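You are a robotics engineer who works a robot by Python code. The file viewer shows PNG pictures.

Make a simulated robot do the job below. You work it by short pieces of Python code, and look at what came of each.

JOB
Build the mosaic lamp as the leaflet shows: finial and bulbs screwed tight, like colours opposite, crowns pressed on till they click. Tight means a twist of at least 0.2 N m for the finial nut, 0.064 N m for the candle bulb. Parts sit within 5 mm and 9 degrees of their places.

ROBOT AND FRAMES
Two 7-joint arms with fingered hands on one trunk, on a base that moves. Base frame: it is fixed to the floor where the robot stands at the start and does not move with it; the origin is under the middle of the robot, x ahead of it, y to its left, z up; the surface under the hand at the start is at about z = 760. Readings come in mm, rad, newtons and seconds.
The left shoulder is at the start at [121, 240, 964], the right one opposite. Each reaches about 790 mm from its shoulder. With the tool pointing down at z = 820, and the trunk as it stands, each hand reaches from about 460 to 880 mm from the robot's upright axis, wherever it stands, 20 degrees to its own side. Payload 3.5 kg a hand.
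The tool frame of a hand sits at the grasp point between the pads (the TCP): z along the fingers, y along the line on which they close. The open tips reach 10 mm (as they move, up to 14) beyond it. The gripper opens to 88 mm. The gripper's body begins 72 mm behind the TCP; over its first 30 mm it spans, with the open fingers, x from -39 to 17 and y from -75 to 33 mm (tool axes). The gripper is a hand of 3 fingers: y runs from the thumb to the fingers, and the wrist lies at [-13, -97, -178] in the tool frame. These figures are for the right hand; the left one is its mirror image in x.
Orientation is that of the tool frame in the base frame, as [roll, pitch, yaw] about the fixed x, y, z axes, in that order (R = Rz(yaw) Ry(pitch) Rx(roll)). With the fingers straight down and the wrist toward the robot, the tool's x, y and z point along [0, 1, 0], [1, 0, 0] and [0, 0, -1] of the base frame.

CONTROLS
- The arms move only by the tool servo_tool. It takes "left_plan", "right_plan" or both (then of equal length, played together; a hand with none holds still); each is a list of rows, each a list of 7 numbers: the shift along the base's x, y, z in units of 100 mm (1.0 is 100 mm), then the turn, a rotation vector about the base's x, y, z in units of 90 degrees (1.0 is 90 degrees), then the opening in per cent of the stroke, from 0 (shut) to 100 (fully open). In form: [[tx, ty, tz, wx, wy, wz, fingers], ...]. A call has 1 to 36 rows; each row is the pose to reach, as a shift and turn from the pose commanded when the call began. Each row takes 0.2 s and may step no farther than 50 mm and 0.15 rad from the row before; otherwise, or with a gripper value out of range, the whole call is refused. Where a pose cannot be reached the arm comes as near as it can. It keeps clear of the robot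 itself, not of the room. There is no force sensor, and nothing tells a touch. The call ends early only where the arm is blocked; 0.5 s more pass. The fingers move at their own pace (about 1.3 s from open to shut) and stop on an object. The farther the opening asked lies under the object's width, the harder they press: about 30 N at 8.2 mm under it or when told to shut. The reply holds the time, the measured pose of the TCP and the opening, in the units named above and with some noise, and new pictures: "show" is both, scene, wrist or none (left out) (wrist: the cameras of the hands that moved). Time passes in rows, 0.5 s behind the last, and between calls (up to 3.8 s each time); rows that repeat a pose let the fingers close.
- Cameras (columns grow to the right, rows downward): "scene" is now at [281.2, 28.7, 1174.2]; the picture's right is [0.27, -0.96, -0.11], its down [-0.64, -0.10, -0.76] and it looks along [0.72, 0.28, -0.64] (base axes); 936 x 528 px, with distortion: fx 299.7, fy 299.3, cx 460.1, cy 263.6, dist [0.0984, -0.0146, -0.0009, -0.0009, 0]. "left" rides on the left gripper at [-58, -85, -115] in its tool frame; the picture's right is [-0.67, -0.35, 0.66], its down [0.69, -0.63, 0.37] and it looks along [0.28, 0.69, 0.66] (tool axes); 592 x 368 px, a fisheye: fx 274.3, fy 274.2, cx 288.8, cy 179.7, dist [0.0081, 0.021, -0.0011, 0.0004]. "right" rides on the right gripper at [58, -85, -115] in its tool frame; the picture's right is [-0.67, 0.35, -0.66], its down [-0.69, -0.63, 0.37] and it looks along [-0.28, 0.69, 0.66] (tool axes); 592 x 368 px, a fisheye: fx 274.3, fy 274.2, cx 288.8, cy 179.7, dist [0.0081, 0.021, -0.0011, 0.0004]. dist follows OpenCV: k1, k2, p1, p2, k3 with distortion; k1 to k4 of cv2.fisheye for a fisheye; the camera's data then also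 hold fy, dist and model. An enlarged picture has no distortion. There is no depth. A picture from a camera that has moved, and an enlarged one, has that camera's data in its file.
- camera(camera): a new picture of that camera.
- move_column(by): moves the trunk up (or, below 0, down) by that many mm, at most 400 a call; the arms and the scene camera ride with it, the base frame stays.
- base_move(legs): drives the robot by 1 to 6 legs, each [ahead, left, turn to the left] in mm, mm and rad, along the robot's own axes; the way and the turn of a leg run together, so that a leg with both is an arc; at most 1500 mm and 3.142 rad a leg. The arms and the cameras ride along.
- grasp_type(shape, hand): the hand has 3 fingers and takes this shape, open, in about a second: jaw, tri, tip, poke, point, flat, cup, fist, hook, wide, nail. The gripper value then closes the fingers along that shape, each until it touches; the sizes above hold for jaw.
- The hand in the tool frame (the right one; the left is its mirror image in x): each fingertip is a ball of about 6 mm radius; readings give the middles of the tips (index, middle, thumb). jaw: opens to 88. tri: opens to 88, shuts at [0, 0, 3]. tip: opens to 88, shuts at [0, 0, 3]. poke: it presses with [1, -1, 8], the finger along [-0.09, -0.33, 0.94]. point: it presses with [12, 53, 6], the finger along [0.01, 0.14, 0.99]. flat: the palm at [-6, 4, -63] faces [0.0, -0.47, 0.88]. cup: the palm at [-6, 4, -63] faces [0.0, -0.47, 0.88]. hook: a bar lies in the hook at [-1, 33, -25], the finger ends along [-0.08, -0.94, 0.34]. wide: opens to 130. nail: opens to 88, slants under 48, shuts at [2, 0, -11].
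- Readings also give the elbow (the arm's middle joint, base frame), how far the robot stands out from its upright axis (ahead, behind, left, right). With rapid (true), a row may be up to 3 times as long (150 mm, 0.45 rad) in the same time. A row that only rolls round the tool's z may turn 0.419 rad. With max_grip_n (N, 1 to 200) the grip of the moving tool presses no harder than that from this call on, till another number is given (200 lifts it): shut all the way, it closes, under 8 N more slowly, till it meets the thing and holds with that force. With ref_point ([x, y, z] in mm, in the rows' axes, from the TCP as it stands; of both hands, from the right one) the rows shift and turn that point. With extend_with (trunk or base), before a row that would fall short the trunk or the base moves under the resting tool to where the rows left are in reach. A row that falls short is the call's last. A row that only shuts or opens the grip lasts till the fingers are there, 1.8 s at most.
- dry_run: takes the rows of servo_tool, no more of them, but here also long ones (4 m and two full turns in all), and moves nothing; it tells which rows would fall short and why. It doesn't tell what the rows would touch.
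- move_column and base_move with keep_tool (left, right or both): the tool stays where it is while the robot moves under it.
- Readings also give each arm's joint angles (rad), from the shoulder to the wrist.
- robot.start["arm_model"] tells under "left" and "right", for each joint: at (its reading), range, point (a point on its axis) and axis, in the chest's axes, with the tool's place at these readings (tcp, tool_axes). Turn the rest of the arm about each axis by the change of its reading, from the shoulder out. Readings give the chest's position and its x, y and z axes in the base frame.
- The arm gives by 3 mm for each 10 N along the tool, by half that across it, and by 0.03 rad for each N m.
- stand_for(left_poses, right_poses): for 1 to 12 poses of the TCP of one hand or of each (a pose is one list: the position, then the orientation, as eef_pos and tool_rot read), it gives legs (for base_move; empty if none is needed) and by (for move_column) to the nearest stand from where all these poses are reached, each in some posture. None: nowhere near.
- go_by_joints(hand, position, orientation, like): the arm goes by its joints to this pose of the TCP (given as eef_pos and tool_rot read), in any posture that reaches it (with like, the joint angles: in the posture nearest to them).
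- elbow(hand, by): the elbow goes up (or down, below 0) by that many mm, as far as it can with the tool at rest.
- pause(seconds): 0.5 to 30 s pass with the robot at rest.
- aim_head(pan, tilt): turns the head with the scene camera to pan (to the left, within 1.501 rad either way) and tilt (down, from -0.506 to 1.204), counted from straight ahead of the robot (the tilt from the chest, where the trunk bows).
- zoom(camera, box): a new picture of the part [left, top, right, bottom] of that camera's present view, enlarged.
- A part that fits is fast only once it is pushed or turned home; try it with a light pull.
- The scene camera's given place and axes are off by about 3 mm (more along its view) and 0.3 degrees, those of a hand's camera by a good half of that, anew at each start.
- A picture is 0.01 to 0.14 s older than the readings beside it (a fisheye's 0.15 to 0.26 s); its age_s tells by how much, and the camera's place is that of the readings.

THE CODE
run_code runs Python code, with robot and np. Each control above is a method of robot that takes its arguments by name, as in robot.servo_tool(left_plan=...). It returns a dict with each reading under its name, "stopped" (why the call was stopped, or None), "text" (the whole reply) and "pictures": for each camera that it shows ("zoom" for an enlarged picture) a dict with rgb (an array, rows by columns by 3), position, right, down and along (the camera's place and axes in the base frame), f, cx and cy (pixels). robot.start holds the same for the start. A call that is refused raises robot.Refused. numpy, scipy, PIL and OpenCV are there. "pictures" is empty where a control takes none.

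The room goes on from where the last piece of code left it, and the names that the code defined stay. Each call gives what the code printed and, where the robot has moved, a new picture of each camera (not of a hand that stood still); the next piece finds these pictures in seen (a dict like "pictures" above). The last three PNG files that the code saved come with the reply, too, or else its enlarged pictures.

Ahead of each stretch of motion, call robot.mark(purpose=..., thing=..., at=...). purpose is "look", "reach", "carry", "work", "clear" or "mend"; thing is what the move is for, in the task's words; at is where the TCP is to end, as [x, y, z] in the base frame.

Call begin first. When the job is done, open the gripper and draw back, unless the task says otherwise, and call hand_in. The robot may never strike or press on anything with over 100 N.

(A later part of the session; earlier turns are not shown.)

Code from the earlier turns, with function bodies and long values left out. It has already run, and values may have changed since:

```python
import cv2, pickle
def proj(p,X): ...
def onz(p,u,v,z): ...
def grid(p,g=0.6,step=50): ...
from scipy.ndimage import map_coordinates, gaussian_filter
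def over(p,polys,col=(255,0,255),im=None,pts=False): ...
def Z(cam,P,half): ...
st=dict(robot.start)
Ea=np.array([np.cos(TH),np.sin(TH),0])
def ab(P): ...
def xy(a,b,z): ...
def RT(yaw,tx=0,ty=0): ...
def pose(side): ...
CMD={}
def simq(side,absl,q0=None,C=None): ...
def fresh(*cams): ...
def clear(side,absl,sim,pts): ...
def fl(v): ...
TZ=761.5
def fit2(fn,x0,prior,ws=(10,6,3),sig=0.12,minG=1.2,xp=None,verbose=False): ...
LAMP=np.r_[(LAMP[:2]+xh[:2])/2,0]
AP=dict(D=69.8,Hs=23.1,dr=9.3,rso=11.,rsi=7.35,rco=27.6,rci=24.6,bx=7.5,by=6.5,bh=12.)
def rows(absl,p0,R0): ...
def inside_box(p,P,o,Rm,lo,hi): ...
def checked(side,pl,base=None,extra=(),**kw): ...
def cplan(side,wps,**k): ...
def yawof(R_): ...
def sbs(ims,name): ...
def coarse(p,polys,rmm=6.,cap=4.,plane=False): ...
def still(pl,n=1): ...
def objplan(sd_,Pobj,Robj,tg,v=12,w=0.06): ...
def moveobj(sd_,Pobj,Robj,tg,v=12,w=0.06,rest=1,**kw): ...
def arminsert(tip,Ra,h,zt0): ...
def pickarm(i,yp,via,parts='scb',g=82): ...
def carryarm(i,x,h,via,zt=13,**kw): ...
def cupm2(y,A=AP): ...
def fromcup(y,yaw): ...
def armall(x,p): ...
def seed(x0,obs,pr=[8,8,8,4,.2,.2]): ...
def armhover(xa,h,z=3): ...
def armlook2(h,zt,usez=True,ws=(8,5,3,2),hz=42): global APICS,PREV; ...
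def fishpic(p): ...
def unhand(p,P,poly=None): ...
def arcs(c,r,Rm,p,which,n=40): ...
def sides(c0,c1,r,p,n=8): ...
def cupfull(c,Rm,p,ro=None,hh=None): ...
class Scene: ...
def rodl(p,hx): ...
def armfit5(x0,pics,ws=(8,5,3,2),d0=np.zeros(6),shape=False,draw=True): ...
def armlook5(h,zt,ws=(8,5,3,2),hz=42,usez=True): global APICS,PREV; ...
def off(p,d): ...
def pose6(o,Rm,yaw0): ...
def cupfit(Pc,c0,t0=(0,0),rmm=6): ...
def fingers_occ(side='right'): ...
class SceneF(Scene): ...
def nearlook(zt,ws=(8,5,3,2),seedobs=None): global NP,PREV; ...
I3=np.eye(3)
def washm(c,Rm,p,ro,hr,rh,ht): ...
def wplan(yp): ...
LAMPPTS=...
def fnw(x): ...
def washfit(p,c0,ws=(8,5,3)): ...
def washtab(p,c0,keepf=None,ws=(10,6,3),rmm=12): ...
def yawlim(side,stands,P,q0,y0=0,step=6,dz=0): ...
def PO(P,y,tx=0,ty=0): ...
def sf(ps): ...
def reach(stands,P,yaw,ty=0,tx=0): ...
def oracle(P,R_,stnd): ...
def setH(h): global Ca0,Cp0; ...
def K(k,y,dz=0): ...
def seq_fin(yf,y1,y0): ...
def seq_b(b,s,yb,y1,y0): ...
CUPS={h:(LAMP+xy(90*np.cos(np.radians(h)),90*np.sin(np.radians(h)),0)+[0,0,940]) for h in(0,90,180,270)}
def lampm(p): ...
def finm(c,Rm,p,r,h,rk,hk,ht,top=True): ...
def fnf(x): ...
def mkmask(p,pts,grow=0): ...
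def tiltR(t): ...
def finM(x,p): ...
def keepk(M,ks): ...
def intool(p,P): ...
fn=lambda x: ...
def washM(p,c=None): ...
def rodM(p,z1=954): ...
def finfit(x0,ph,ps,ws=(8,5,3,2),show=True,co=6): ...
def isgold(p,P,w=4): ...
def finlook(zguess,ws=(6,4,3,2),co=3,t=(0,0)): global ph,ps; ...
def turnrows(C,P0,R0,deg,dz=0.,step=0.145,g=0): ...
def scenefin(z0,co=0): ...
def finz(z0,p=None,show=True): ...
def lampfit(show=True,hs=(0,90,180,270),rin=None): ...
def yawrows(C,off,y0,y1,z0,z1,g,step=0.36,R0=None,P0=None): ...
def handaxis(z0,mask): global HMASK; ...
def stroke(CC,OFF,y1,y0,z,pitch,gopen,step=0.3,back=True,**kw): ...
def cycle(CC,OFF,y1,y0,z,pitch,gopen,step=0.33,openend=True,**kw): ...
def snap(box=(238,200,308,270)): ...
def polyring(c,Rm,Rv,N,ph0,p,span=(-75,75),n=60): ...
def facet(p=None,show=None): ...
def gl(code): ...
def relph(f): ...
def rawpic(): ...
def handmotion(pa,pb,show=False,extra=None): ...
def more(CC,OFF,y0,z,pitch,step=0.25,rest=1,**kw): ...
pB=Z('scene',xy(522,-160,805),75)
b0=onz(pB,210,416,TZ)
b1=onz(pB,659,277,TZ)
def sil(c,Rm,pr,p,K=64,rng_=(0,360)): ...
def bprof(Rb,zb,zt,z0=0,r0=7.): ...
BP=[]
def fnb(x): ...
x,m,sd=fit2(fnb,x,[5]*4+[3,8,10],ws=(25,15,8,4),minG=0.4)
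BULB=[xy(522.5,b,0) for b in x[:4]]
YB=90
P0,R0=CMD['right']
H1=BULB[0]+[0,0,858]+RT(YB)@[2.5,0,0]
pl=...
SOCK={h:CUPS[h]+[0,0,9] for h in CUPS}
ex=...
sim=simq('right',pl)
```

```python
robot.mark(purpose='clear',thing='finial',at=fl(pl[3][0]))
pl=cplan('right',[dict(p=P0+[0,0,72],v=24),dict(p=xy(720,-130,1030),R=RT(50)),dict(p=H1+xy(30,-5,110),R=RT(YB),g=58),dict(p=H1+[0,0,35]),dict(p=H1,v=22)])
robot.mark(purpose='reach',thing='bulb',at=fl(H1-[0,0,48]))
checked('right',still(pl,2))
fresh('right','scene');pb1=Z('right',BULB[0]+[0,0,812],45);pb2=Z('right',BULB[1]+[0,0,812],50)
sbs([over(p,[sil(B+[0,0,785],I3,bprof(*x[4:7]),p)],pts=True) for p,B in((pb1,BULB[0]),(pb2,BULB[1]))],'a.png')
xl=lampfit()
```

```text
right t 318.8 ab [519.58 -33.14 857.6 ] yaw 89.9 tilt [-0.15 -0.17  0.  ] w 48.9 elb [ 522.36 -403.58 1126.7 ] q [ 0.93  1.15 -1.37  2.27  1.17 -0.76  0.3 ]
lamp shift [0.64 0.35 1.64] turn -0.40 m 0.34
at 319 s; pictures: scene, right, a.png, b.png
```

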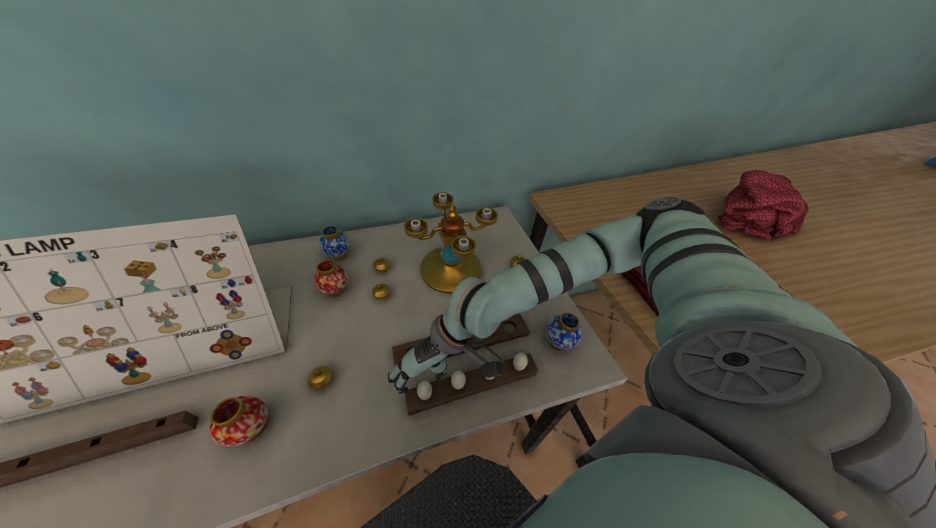

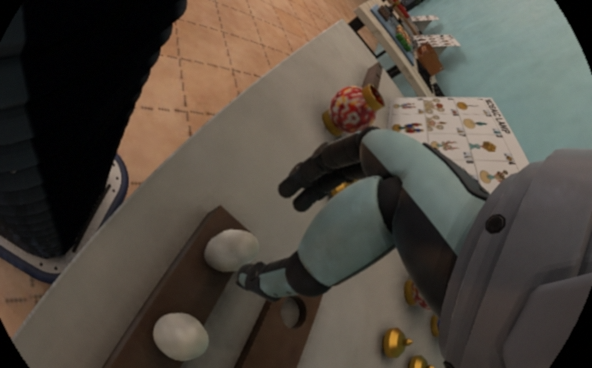

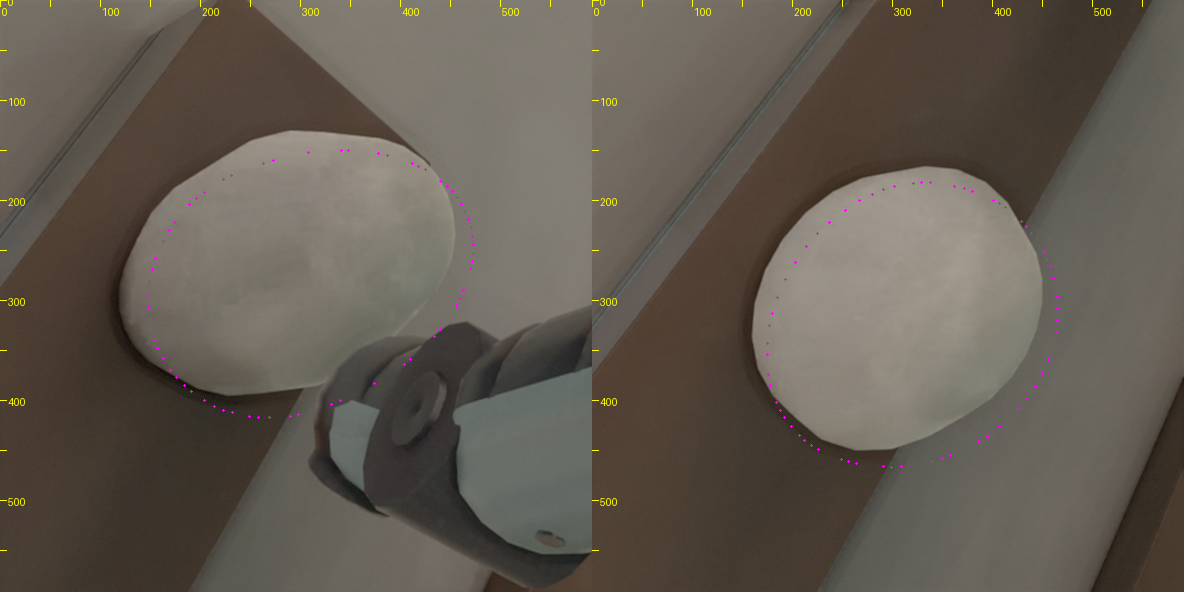

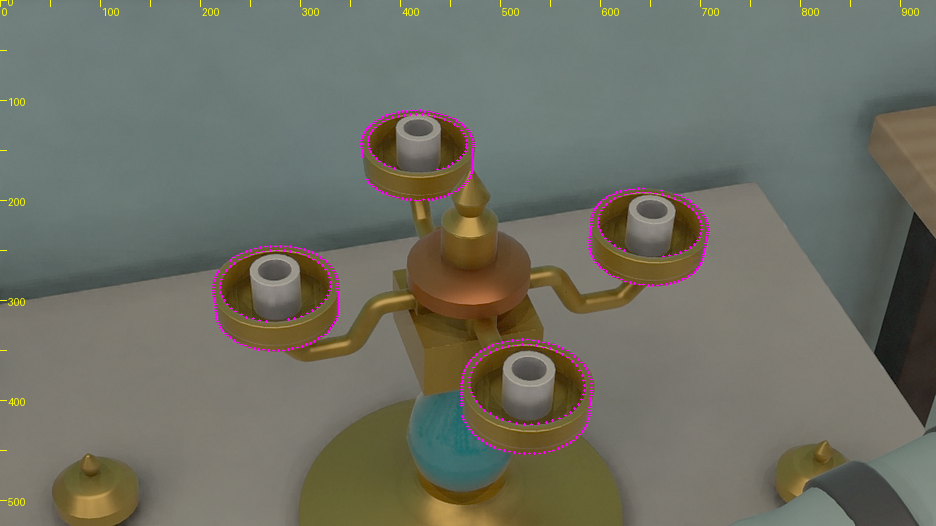

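```python
def bpr(y): return np.array(y).reshape(-1,2)
y0=np.array([7.5,-2, 12.3,10, 14.7,24, 12,38, 7,47, 2,51])
def fnb(x):
    pr=bpr(x[11:]);B=[xy(x[2*i],x[2*i+1],785) for i in range(4)]
    M=[(p,sil(B[i],I3,pr,p)) for i,p in enumerate(BP)]
    s1=sil(B[0]+x[8:11],I3,pr,pb1);M+=[(pb1,s1[k1]),(pb2,sil(B[1]+x[8:11],I3,pr,pb2))]
    return M
xb=np.r_[np.ravel([ab(B)[:2] for B in BULB]),0,0,0,y0]
xb[8:11]=coarse(pb2,[sil(BULB[1]+[0,0,785],I3,bpr(y0),pb2)],5)
uv=proj(pb1,sil(BULB[0]+[0,0,785]+xb[8:11],I3,bpr(y0),pb1));k1=~((uv[:,0]>305)&(uv[:,1]>315))
k1=np.where(k1)[0];gap=np.where(np.diff(k1)>1)[0]
if len(gap): k1=np.r_[k1[gap[0]+1:],k1[:gap[0]+1]]
xp=xb.copy();xp[8:11]=0
xb,m,sd=fit2(fnb,xb,[2,3]*4+[1.5]*3+[2,4]*6,ws=(20,12,6,4),minG=0.4,xp=xp);print(xb[:11],bpr(xb[11:]),m,sd[11:])
M=fnb(xb);sbs([over(p,[l_],pts=True) for p,l_ in M[4:]]+[over(M[0][0],[M[0][1]],pts=True).crop((250,0,700,526))],'a.png')
```

```text
[ 522.73  -38.08  522.63 -106.16  522.56 -174.27  522.39 -242.45   -3.17    0.25   -0.18] [[ 9.03 -2.18]
 [13.42 10.95]
 [14.33 26.63]
 [ 9.91 42.08]
 [ 7.05 46.59]
 [ 2.   51.  ]] 0.29309980633251753 [0.63 1.85 0.16 1.38 0.1  1.32 0.34 1.37 1.58 2.31 2.   4.  ]
at 319 s; pictures: a.png
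```

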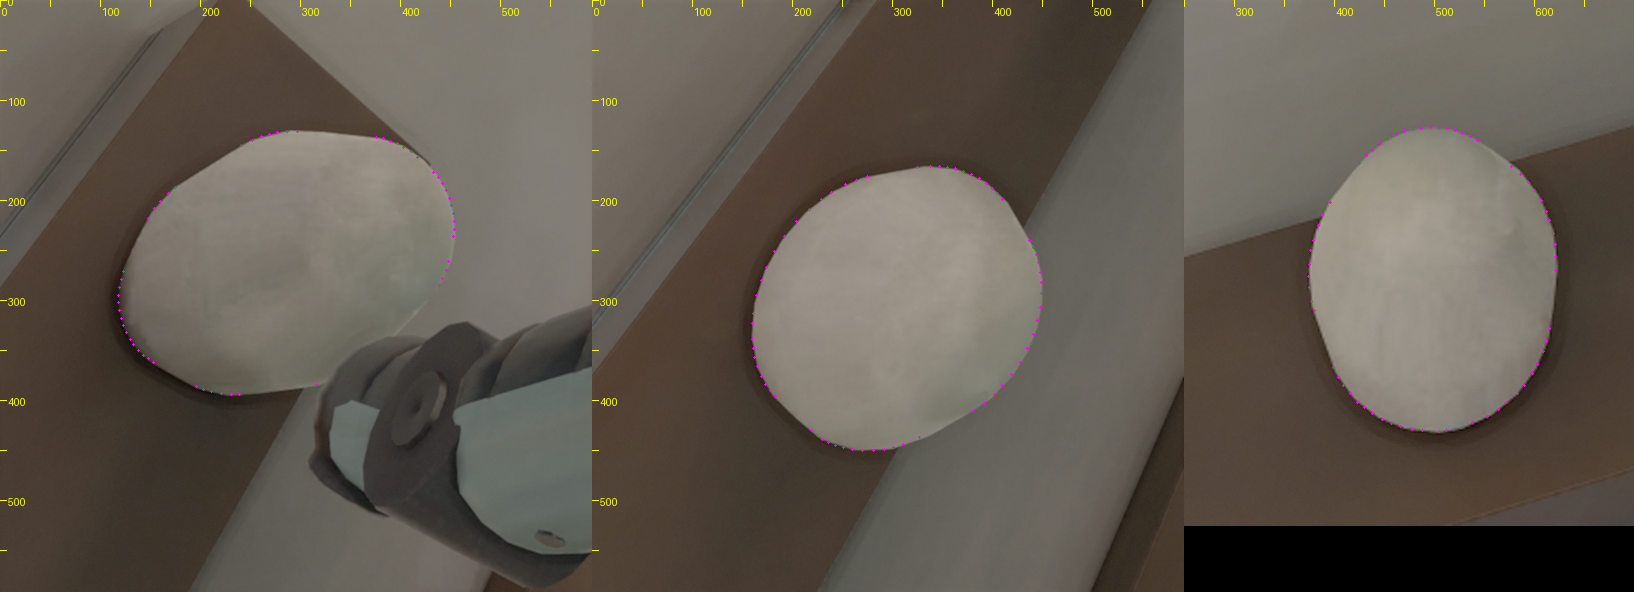

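```python
BPR=bpr(xb[11:]).copy();BULB=[xy(xb[2*i],xb[2*i+1],785) for i in range(4)]
it=intool(pb1,BULB[0]+xb[8:11]);print(it)
P0,R0=CMD['right'];BT=np.array([-3.5,-0.5,22.0])   # bulb datum (z=785 ring) in the tool frame
G=P0+R0@(it-BT);print(ab(G),'hand offset',ab(G+R0@BT-BULB[0]));BOFF=G+R0@BT-BULB[0]
robot.mark(purpose='reach',thing='bulb',at=fl(G))
checked('right',cplan('right',[dict(p=G,v=16,g=54)])+[(G,R0,54),(G,R0,0)],max_grip_n=10);print(st['right_fingertips'])
robot.mark(purpose='carry',thing='bulb',at=fl(SOCK[0]+[0,0,30]))
checked('right',still(cplan('right',[dict(p=G+[0,0,24],v=8),dict(p=G+[0,0,60],v=16)]),1));print(st['right_fingertips'])
fresh('right','scene');p_,R_=pose('right');ph=Z('right',p_+R_@[-3,0,12],55);ps=Z('scene',p_+R_@[-3,0,12],25)
sbs([over(p,[sil(p_+R_@BT,I3,BPR,p)],pts=True) for p in(ph,ps)],'a.png')
```

```text
[-1.12 -3.45 72.77]
[517.62 -40.87 807.23] hand offset [-1.61 -3.29  0.23]
right t 321.8 ab [516.89 -38.46 810.1 ] yaw 89.9 tilt [-0.15 -0.17  0.  ] w 23.2 elb [ 513.11 -404.48 1098.9 ] q [ 0.83  1.09 -1.4   2.17  1.06 -0.69  0.23]
[[5.4, 15.6, 3.2], [-9.5, 17.0, 3.0], [-0.1, -18.3, 2.2]]
right t 323.9 ab [515.96 -38.45 867.8 ] yaw 89.9 tilt [-0.15 -0.17  0.  ] w 19.6 elb [ 519.87 -408.03 1136.8 ] q [ 0.94  1.18 -1.36  2.31  1.18 -0.77  0.31]
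[[5.5, 13.8, 3.0], [-9.0, 17.4, 3.8], [0.1, -18.0, 2.6]]
at 324 s; pictures: scene, right, a.png
```

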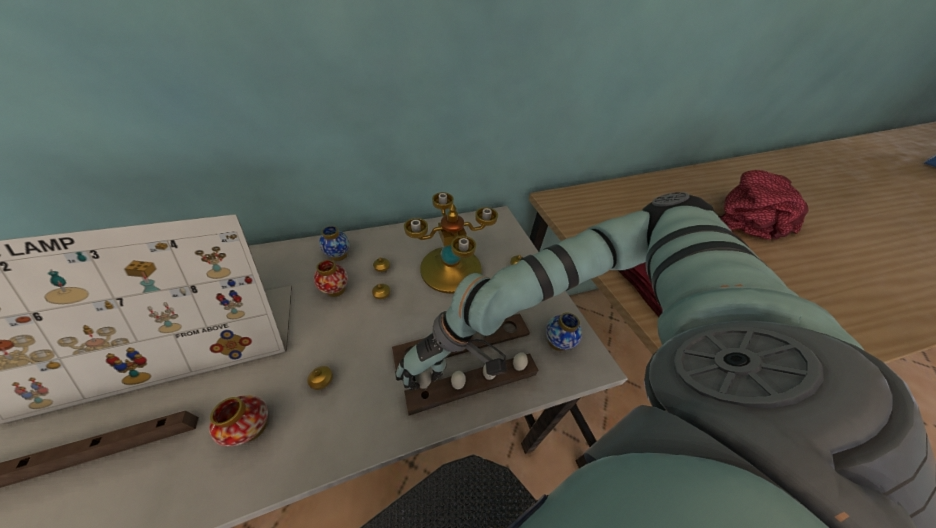

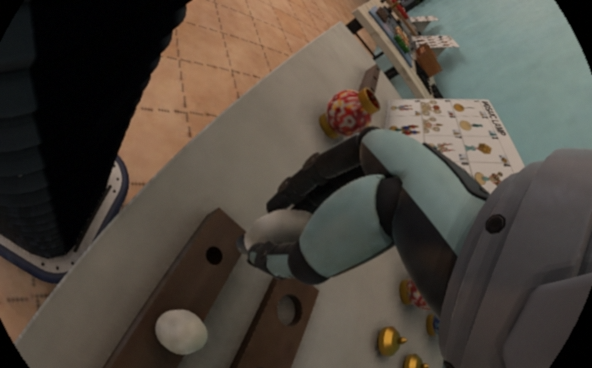

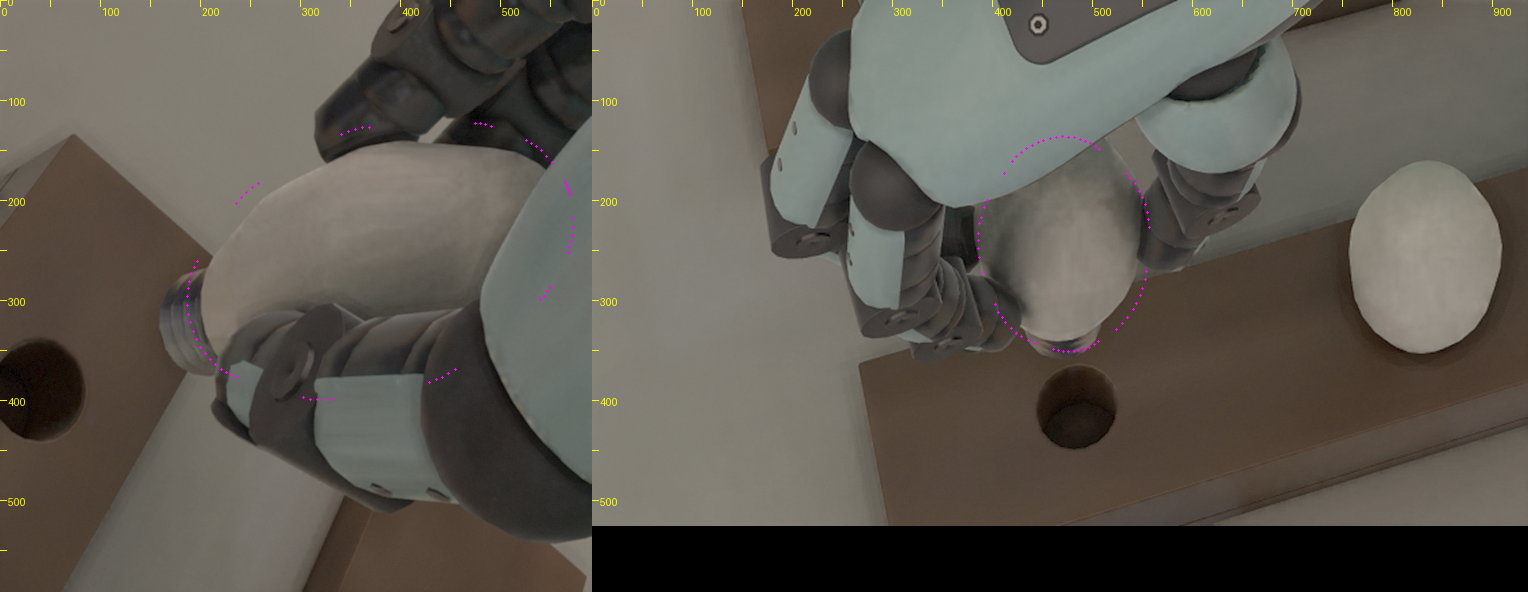

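```python
HAND22=mkmask(ph,[(310,110),(365,50),(378,15),(400,-40),(700,-40),(700,620),(540,548),(445,505),(390,518),(250,450),(205,412),(212,360),(235,325),(285,303),(310,308),(335,298),(375,315),(440,308),(475,296),(485,255),(538,170),(500,157),(440,150),(385,148),(325,169),(310,145)])
def lathe_sil(c,Rm,pr,p,n=6,arc=True,top=False):
    "side lines and end arcs of a turned body, with a fixed number of points"
    out=[];v0=Rm.T@(p['position']-c);a_=np.arctan2(v0[1],v0[0]);rho=np.hypot(*v0[:2]);an=[]
    for (r0,z0),(r1,z1) in zip(pr[:-1],pr[1:]):
        k=(r1-r0)/(z1-z0);an.append(np.arccos(np.clip((r0+k*(v0[2]-z0))/rho,-1,1)))
    pt=lambda r,z,t:c+Rm@[r*np.cos(t),r*np.sin(t),z]
    for s in(-1,1):
        for i,((r0,z0),(r1,z1)) in enumerate(zip(pr[:-1],pr[1:])):
            out.append(np.array([pt(r0+(r1-r0)*u,z0+(z1-z0)*u,a_+s*an[i]) for u in np.linspace(.08,.92,n)]))
        for i,(r,z) in enumerate(pr):
            t0=an[i-1] if i else 0;t1=an[i] if i<len(an) else np.pi
            out.append(np.array([pt(r,z,a_+s*t) for t in np.linspace(t0,t1,n+4)]))
    return out
def goodlen(p,M,minpx=8): return [np.linalg.norm(np.diff(proj(p,l_),axis=0),axis=1).sum()>minpx for l_ in M]
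BASE=dict(r=6.8,L=17.)
def bulbM(x,p,pr=None,bs=None):
    pr=BPR if pr is None else pr;r,L_=bs or BASE.values();c=x[:3];Rm=tiltR(x[3:5]);zz=Rm[:,2]
    return lathe_sil(c,Rm,pr,p)+[arcs(c-L_*zz,r,Rm,p,'near',n=24)]+sides(c-L_*zz,c-3*zz,r,p,n=8)
def bulbkeep(x,p,w,mask=None,bs=None):
    M=bulbM(x,p,bs=bs);gl=goodlen(p,M);kk=[np.full(len(l_),g)&isgold(p,l_,w+1)&(unhand(p,l_,mask) if p['cam']=='right' else True) for l_,g in zip(M,gl)]
    hull=cv2.convexHull(proj(p,sil(x[:3],tiltR(x[3:5]),BPR,p)).astype(np.float32))
    for i,l_ in enumerate(M):
        d=np.array([cv2.pointPolygonTest(hull,(float(u),float(v)),True) for u,v in proj(p,l_)]);kk[i]&=(d<-3) if i>=len(M)-3 else (d<2.5)
    if p['cam']=='right':
        for i in range(len(M)-3,len(M)): kk[i]|=False
    return kk
x=np.r_[p_+R_@BT+[0,0,1],0,0,0,0,0,0,0,0,6.8,17]
xp=x.copy()
for w in(14,10,6,4,3):
    KK=[bulbkeep(np.r_[x[:3]-d,x[3:5]],p,min(w,5),HAND22,bs=tuple(x[11:13])) for p,d in((ph,x[5:8]),(ps,x[8:11]))]
    M=bulbM(np.r_[x[:3]-x[8:11],x[3:5]],ps)
    for k_,l_ in zip(KK[1],M): k_&=proj(ps,l_)[:,1]>(215-0.55*(proj(ps,l_)[:,0]-390))
    fn=lambda x:[(p,l_-d) for p,d,kk in((ph,x[5:8],KK[0]),(ps,x[8:11],KK[1])) for l_ in keepk(bulbM(x,p,bs=tuple(x[11:13])),kk)]
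    x,m,sd=fit2(fn,x,[5,5,5,.2,.2,1.5,1.5,1.5,1,1,1,.5,4],ws=(w,),minG=0.4,xp=xp)
print(ab(x[:3]),np.degrees(x[3:5]),x[5:],m,sd);print('in tool',intool(ph,x[:3]-x[5:8]),np.degrees(R_.T@[x[3],x[4],0]))
M=fn(x);sbs([over(p,[l_ for q,l_ in M if q is p],pts=True) for p in(ph,ps)],'a.png')
```

```text
[520.33 -37.57 844.99] [-3.89  4.28] [-0.69 -0.29  0.03  0.29  0.08  0.06  6.71 13.7 ] 0.7478588214595985 [1.13 0.95 2.42 0.01 0.01 0.93 1.23 1.39 0.85 0.91 0.98 0.15 0.41]
in tool [-4.05  1.05 23.25] [2.81 5.05 0.  ]
at 324 s; pictures: a.png
```

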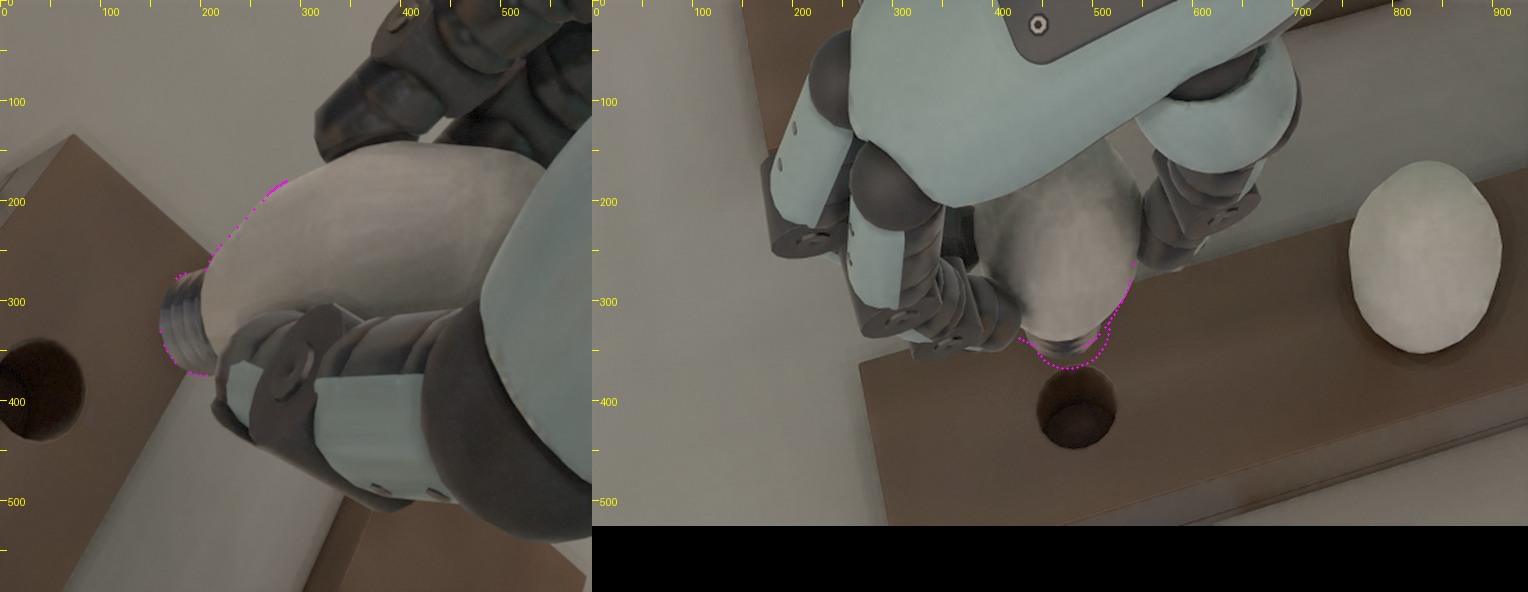

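```python
HOFF=xy(-0.3,-3.1,1.0)
CUPS={h:LAMP+xy(89.3*np.cos(np.radians(h-0.4)),89.3*np.sin(np.radians(h-0.4)),0)+[0,0,941.5] for h in(0,90,180,270)};SOCK={h:CUPS[h]+[0,0,AP['dr']] for h in CUPS};print(AP)
P0,R0=CMD['right']
def bulbcarry(h,y):
    T=SOCK[h]+HOFF+[0,0,16+12]-RT(y)@BT;P0=CMD['right'][0];mid=0.35*P0+0.65*T;mid[2]=1062 if h==0 else 1045
    return T,cplan('right',[dict(p=np.r_[P0[:2]*.88+T[:2]*.12,965]),dict(p=mid,R=RT((y+yawof(CMD['right'][1]))/2)),dict(p=np.r_[T[:2]*.95+P0[:2]*.05,mid[2]-5],R=RT(y)),dict(p=T+[0,0,22],v=26),dict(p=T,v=12)])
for y in(50,55,60):
    T,pl=bulbcarry(0,y)
    print(y,robot.dry_run(right_plan=rows(pl+[(T-[0,0,26],RT(k),0) for k in(y,0,-y-8)],*CMD['right']))['text'].split('\n')[0][:150])
tips=np.array([p+R_@[-3.5,0,39] for p,R_,g in pl]);LAMPPTS=np.vstack([LAMPPTS,[LAMP+[0,0,z] for z in(965,975,990)]])
print([int(np.linalg.norm(LAMPPTS-t,axis=1).min()) for t in tips])
```

```text
{'D': 69.9, 'Hs': 24.3, 'dr': 8.977305727037237, 'rso': 10.989654261689802, 'rsi': 7.3337604796766325, 'rco': 27.6, 'rci': 24.574068272787517, 'bx': 6.321473153460237, 'by': 6.419369113386659, 'bh': 12.0}
50 every row is in reach
55 right hand would fall short: row 18, 19, 20 (row 18: the arm is stretched; short by 10.0 mm and 0.0 rad; the last pose is in reach with the trunk move
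60 right hand would fall short: row 16, 17, 18, 19, 20, 22 (row 16: the arm is stretched; short by 6.0 mm and 0.0 rad; the last pose is in reach with the
[262, 241, 219, 196, 168, 137, 109, 87, 75, 76, 81, 54, 40, 53, 61, 42, 27, 18, 15]
at 324 s; pictures: scene
```

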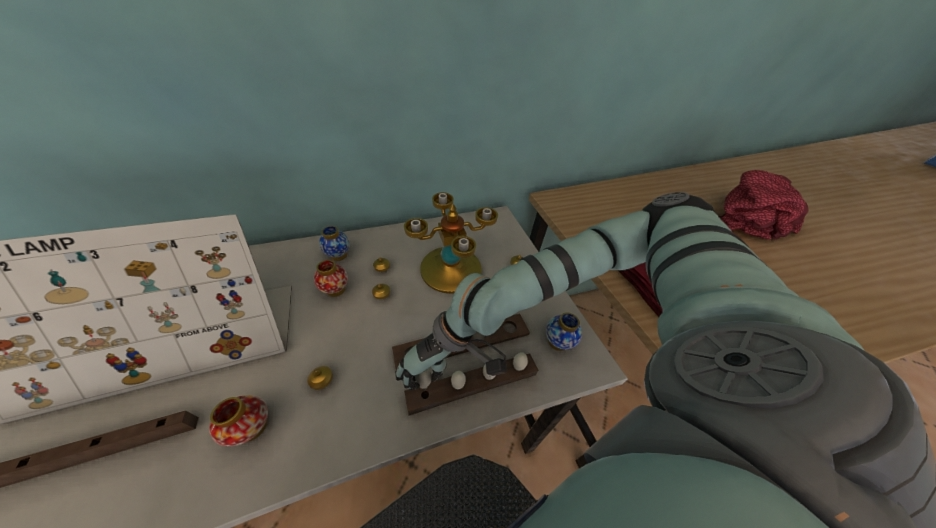

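```python
T,pl=bulbcarry(0,46)
robot.mark(purpose='carry',thing='bulb',at=fl(T-[0,0,20]))
checked('right',still(pl,2))
def socklook(h,dz):
    global ph,ps
    fresh('right','scene');ph=Z('right',SOCK[h]+[0,0,dz+2],72);ps=Z('scene',SOCK[h]+[0,0,dz+8],24)
socklook(0,16);x0=np.r_[SOCK[0]+[0,0,28],0,0]
sbs([over(p,bulbM(x0,p)+cupfull(CUPS[0],I3,p),pts=True) for p in(ph,ps)],'a.png');sbs([grid(ph),grid(ps)],'b.png')
```

```text
right t 328.1 ab [ 936.99 -186.63 1002.3 ] yaw 46.0 tilt [ 0.09 -0.23 -0.  ] w 20.6 elb [ 589.96 -300.45 1197.6 ] q [ 1.39  0.9  -1.18  0.59  2.28 -1.18 -0.39]
at 328 s; pictures: scene, right, a.png, b.png
```

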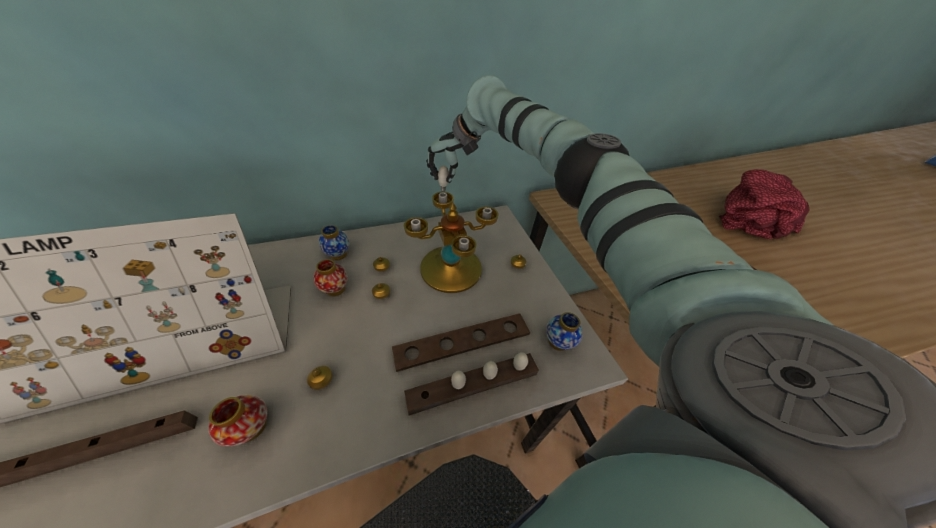

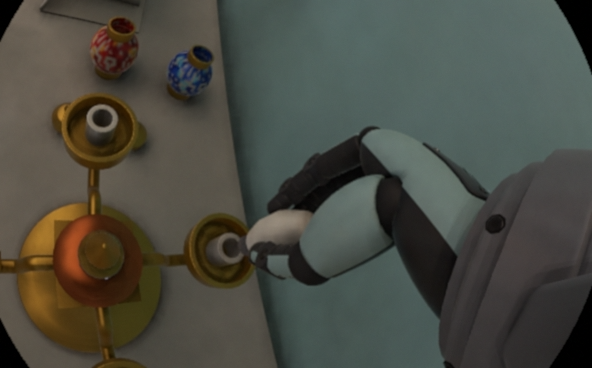

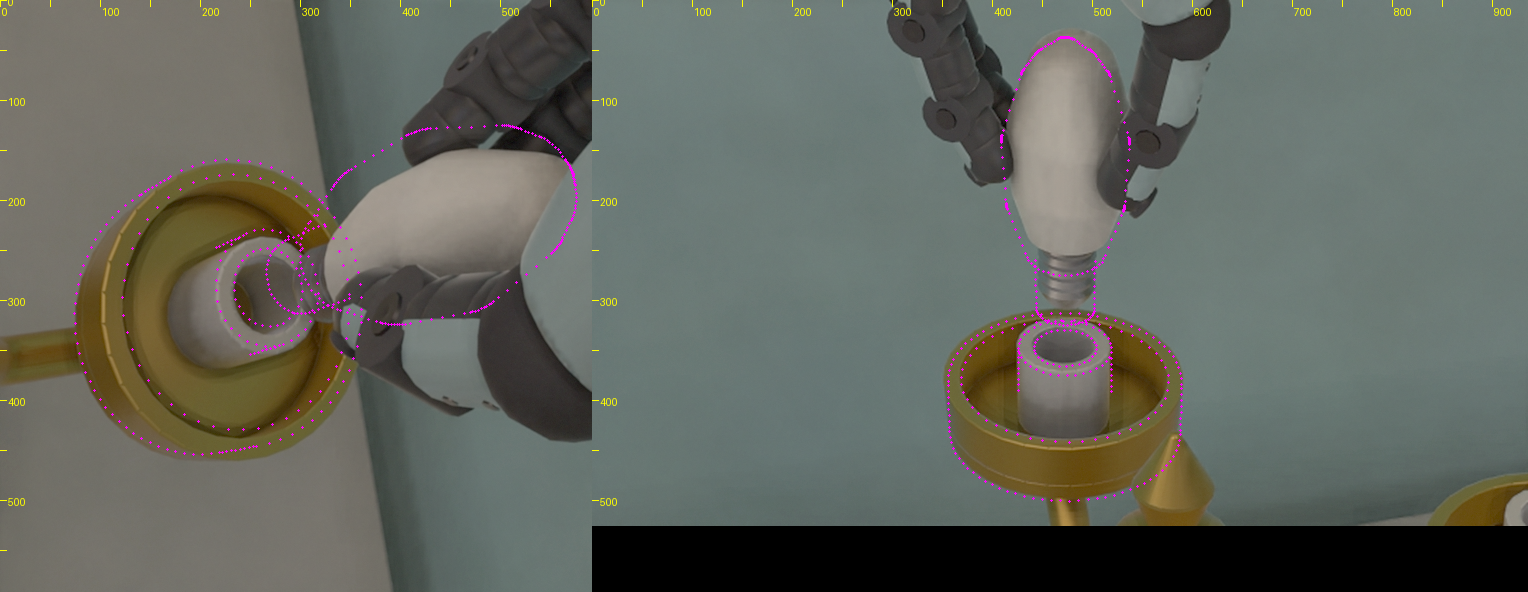

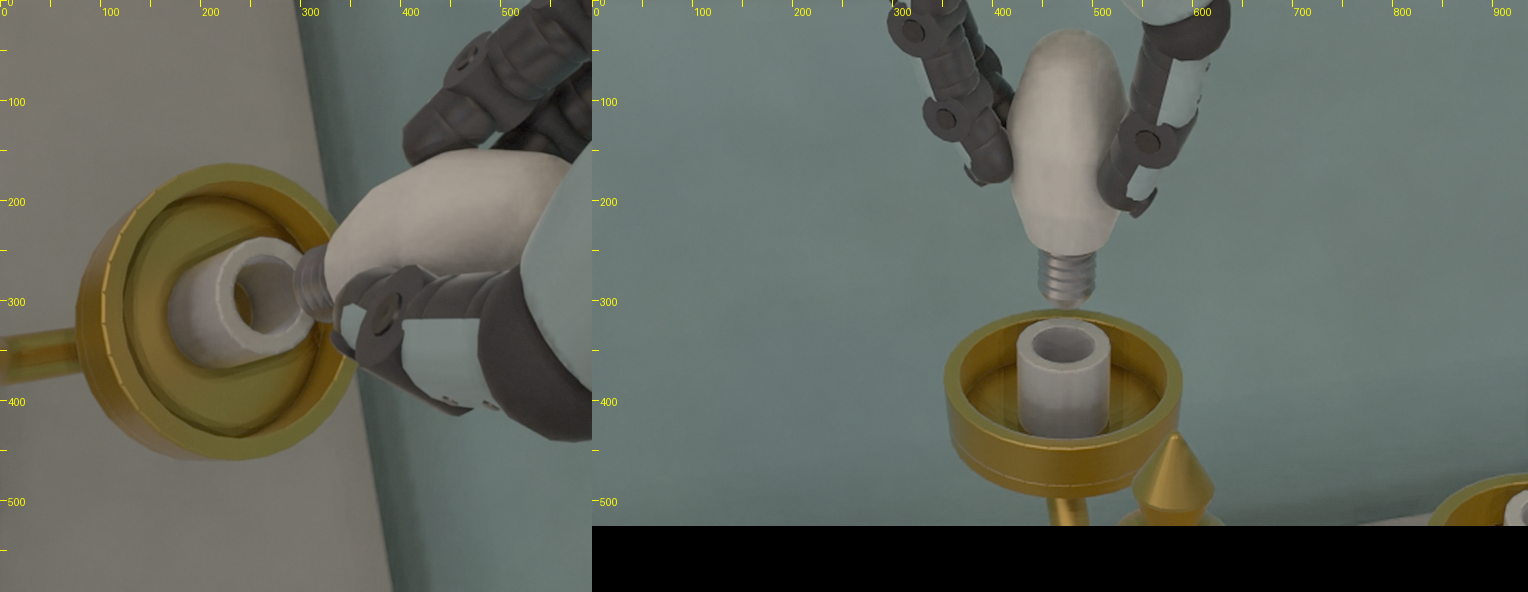

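```python
THUMB22=mkmask(ph,[(325,335),(330,305),(350,283),(380,265),(400,266),(415,259),(450,270),(490,264),(516,258),(530,210),(566,158),(700,60),(700,620),(560,447),(500,410),(455,420),(360,372)])
IDX22=mkmask(ph,[(405,172),(410,150),(445,142),(450,165)])
def cream(p,P,c,off=6):
    "is the picture bulb-coloured just inside the outline, and no hand in front"
    uv=proj(p,P);t=np.gradient(uv,axis=0);t/=np.linalg.norm(t,axis=1)[:,None]+1e-9;n=np.c_[t[:,1],-t[:,0]];n*=np.sign(((proj(p,c)-uv)*n).sum(1))[:,None]
    if '_c' not in p: p['_c']=gaussian_filter(p['rgb'].astype(float),(1,1,0))
    im=p['_c'];H,W=im.shape[:2];ok=np.ones(len(P),bool);ref=np.percentile(im[...,0],50)
    for o in(off,off+4):
        for s in(-4,4):
            q=np.round(uv+n*o+t*s).astype(int);col=im[q[:,1].clip(0,H-1),q[:,0].clip(0,W-1)];ok&=(col[:,0]>0.8*ref)&(col[:,0]>col[:,1]-2)
    return ok
BPR=np.array([[8.5,0],[13.2,11],[14.2,26],[10.2,41],[6.8,47],[2,50]]);BBS=np.array([[4,-16.5],[6.7,-13],[6.71,-1]])
def bulbM(x,p,pr=None,bs=None):
    c=x[:3];Rm=tiltR(x[3:5]);return lathe_sil(c,Rm,BPR if pr is None else pr,p)+lathe_sil(c,Rm,BBS if bs is None else bs,p)
def bulbkeep(x,p,w,pr=None,bs=None,base=True):
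    M=bulbM(x,p,pr,bs);gl=goodlen(p,M);n1=22;c=x[:3];Rm=tiltR(x[3:5]);kk=[]
    hull=cv2.convexHull(proj(p,sil(c,Rm,BPR if pr is None else pr,p)).astype(np.float32))
    for i,(l_,g) in enumerate(zip(M,gl)):
        d=np.array([cv2.pointPolygonTest(hull,(float(u),float(v)),True) for u,v in proj(p,l_)]);k=np.full(len(l_),g)
        if i<n1: k&=(d<2.5)&(cream(p,l_,c+20*Rm[:,2],w+2) if p['cam']=='scene' else True)
        else: k&=(d<-3)&base&((i-n1)%5!=4)
        if p['cam']=='right': k&=unhand(p,l_,THUMB22)&unhand(p,l_,IDX22)
        kk.append(k)
    return kk
def cupkeep(h,p,xb_,w,d):
    M=[l_-d for l_ in cupfull(CUPS[h],I3,p)];c=xb_[:3]-d;Rm=tiltR(xb_[3:5]);kk=[]
    hl=[cv2.convexHull(proj(p,sil(c,Rm,pr,p)).astype(np.float32)) for pr in(BPR,BBS)]
    fh=cv2.convexHull(proj(p,sil(LAMP+[0,0,942.4]-d,I3,[[12.6,0],[12.6,18],[9,32],[1,46]],p)).astype(np.float32))
    for i,l_ in enumerate(M):
        uv=proj(p,l_);k=isgold(p,l_,w+1) if p['cam']=='scene' else unhand(p,l_,HAND22)
        for hu in hl+([fh] if h==0 else []): k&=np.array([cv2.pointPolygonTest(hu,(float(u),float(v)),True) for u,v in uv])<-w-1
        if i in(2,4): k&=~inside_box(p,l_,SOCK[h]-d,I3,[-11.5,-11.5,-22],[11.5,11.5,.5])
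        kk.append(k)
    return kk
def bulbfit(h,x0,ws=(8,5,3,2),co=6,prof=False,base=True,pri=(5,5,5,.15,.15)):
    global BPR,BBS
    x0=np.array(x0[:5],float);d=[]
    for p in(ph,ps): d.append(-coarse(p,keepk(cupfull(CUPS[h],I3,p),cupkeep(h,p,x0,6,np.zeros(3))),4))
    if co:
        M=[l_-d[1] for l_ in bulbM(x0,ps)];gl=goodlen(ps,M);x0[:3]+=coarse(ps,[l_ for l_,g in zip(M,gl) if g],co)
        xh=np.r_[x0[:3]-d[0],x0[3:]];sh2=coarse(ph,keepk(bulbM(xh,ph),bulbkeep(xh,ph,4,base=base)),co*.7)
        v=ps['along'];u=np.cross(ph['along'],np.cross(v,ph['along']));x0[:3]+=v*(sh2@u)/(v@u)
    x=np.r_[x0,d[0],d[1]];xp=np.r_[x0,np.zeros(6)];pr_=list(pri)+[1.5]*3+[1]*3
    if prof: e=np.r_[BPR.ravel(),BBS.ravel()[:4]];x=np.r_[x,e];xp=np.r_[xp,e];pr_+=[1,.01,.5,3,.15,2,.5,3,1,2,1,2,1,3,.3,3]
    PB=lambda x:(bpr(x[11:23]),np.r_[bpr(x[23:27]),[[x[25]+.01,-1]]]) if prof else(BPR,BBS)
    for w in ws:
        KK=[bulbkeep(np.r_[x[:3]-dd,x[3:5]],p,w,*PB(x),base=base)+cupkeep(h,p,x,w,dd) for p,dd in((ph,x[5:8]),(ps,x[8:11]))]
        fn=lambda x:[(p,l_-dd) for p,dd,kk in((ph,x[5:8],KK[0]),(ps,x[8:11],KK[1])) for l_ in keepk(bulbM(x,p,*PB(x))+cupfull(CUPS[h],I3,p),kk)]
        x,m,sd=fit2(fn,x,pr_,ws=(w,),minG=0.4,xp=xp)
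    M=fn(x)
    if prof: BPR,BBS=PB(x);print(BPR,BBS)
    tip=x[:3]+tiltR(x[3:5])@[0,0,BBS[0,1]]
    print('neck-socket',ab(x[:3]-SOCK[h]),'tip',ab(tip-SOCK[h]),'tilt',np.degrees(x[3:5]),'d',x[5:11],'m %.2f'%m,'sd',sd[:3],'in tool',intool(ph,x[:3]-x[5:8]))
    sbs([over(p,[l_ for q,l_ in M if q is p],pts=True).crop((0,0,592,592) if p is ph else(200,0,750,526)) for p in(ph,ps)],'a.png');return x[:11]
xq=bulbfit(0,np.r_[SOCK[0]+[0,0,31],0,0],ws=(10,8,5,3,2),prof=True)
```

```text
[[ 9.46  0.  ]
 [13.28 11.28]
 [14.18 28.02]
 [10.12 41.74]
 [ 8.51 45.16]
 [ 1.94 49.66]] [[  2.8  -20.38]
 [  6.67 -13.41]
 [  6.68  -1.  ]]
neck-socket [ 2.98 -1.77 28.05] tip [ 2.4  -1.16  7.69] tilt [1.32 1.99] d [ 0.13  1.35 -0.59 -0.45 -0.47 -0.69] m 0.29 sd [0.14 0.04 0.16] in tool [-5.06  0.54 22.9 ]
at 328 s; pictures: a.png
```

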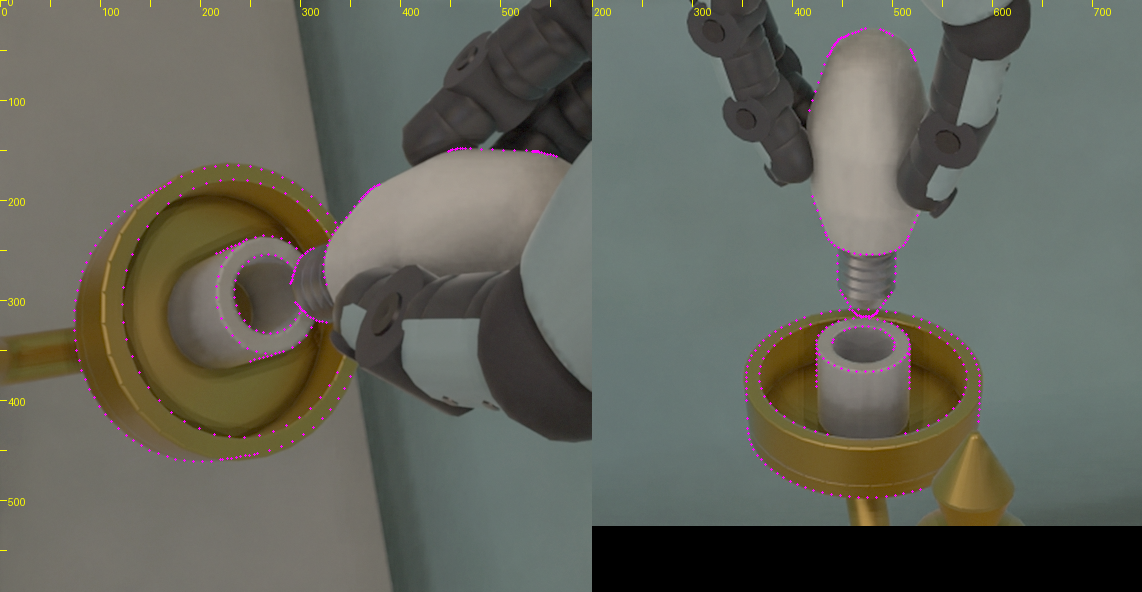

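```python
BBS=np.array([[4.6,-16.2],[6.68,-13.4],[6.69,-1]])
xq=bulbfit(0,xq,ws=(4,3,2),co=0)
def bulbmove(h,xq,zs,v=4,rest=2,dxy=(0,0)):
    moveobj('right',xq[:3],tiltR(xq[3:5]),[(SOCK[h]+[dxy[0],dxy[1],z],I3,dict(v=v if i==0 else 3.5)) for i,z in enumerate(zs)],rest=rest)
bulbmove(0,xq,[18.0]);socklook(0,10);xq=bulbfit(0,np.r_[SOCK[0]+[0,0,18],0,0],ws=(6,4,3,2),co=3)
```

```text
neck-socket [ 2.81 -1.72 27.95] tip [ 2.1  -1.17 11.77] tilt [1.32 2.87] d [ 0.2   1.38 -0.93 -0.85 -0.45 -0.4 ] m 0.31 sd [0.12 0.04 0.12] in tool [-4.86  0.39 22.66]
right t 329.6 ab [ 932.52 -184.23  992.1 ] yaw 46.0 tilt [ 0.03 -2.98 -0.  ] w 20.6 elb [ 584.63 -319.54 1199.2 ] q [ 1.38  0.96 -1.27  0.75  2.23 -1.05 -0.36]
neck-socket [-1.57  0.28 18.01] tip [-1.63  0.19  1.81] tilt [-0.37  0.13] d [-0.06 -0.01 -2.45 -0.46 -0.44 -0.82] m 0.32 sd [0.13 0.04 0.13] in tool [-5.24 -0.04 21.86]
at 330 s; pictures: scene, right, a.png
```

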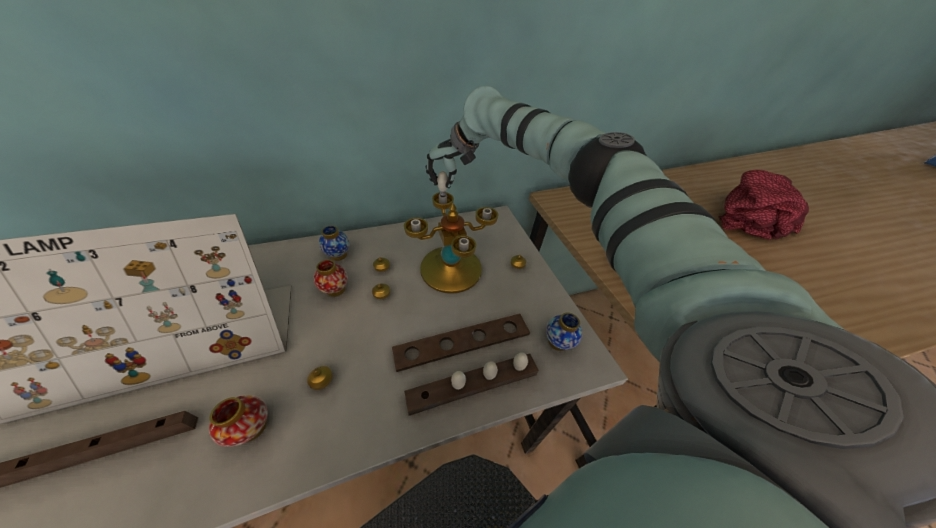

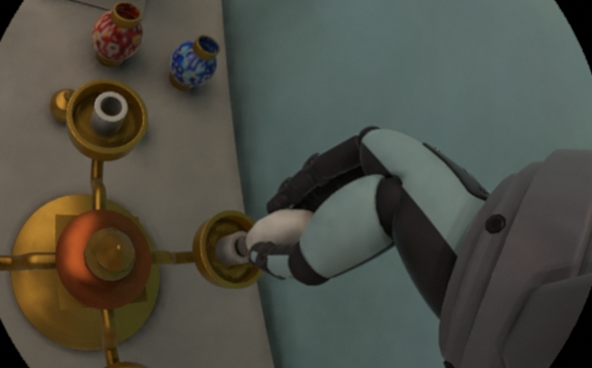

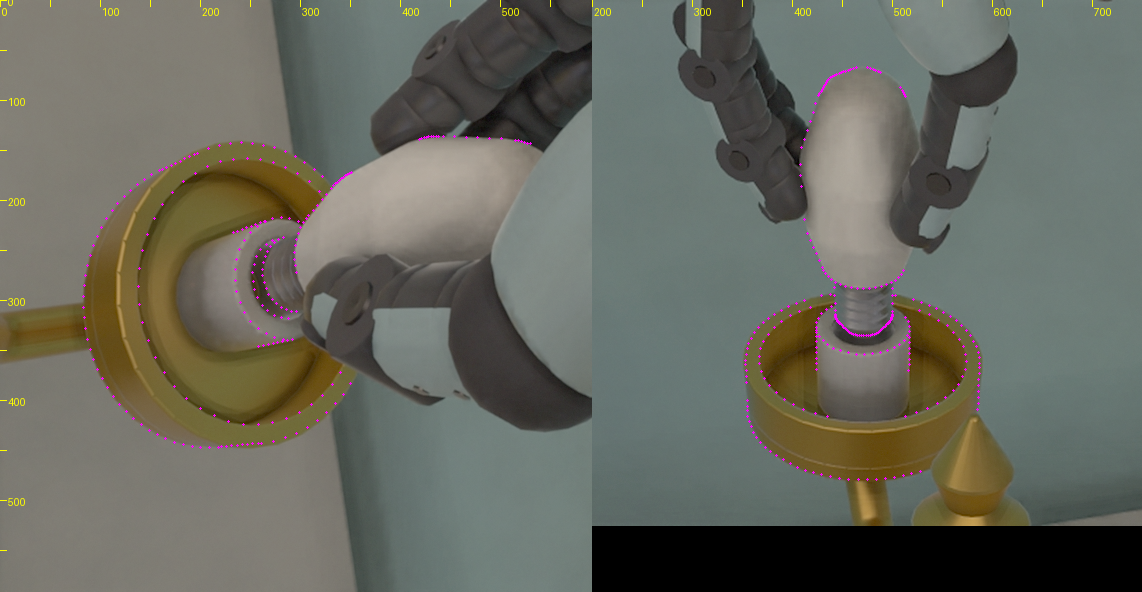

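```python
d_=-0.3*Ea
bulbmove(0,xq,[16.5,9.0],v=2,dxy=d_[:2]);socklook(0,6);xq=bulbfit(0,np.r_[SOCK[0]+[0,0,9.5],0,0],ws=(6,4,3,2),co=3,base=False)
```

```text
right t 331.1 ab [ 933.69 -185.34  983.6 ] yaw 46.0 tilt [-0.61 -3.27  0.03] w 20.0 elb [ 582.54 -317.09 1191.8 ] q [ 1.36  0.95 -1.26  0.74  2.23 -1.02 -0.38]
neck-socket [-0.42  0.02  8.84] tip [-0.63  0.   -7.36] tilt [-0.22  0.72] d [ 0.75  0.78 -1.82 -0.28 -0.35 -0.84] m 0.27 sd [0.14 0.07 0.14] in tool [-4.56 -0.4  22.82]
at 331 s; pictures: scene, right, a.png
```

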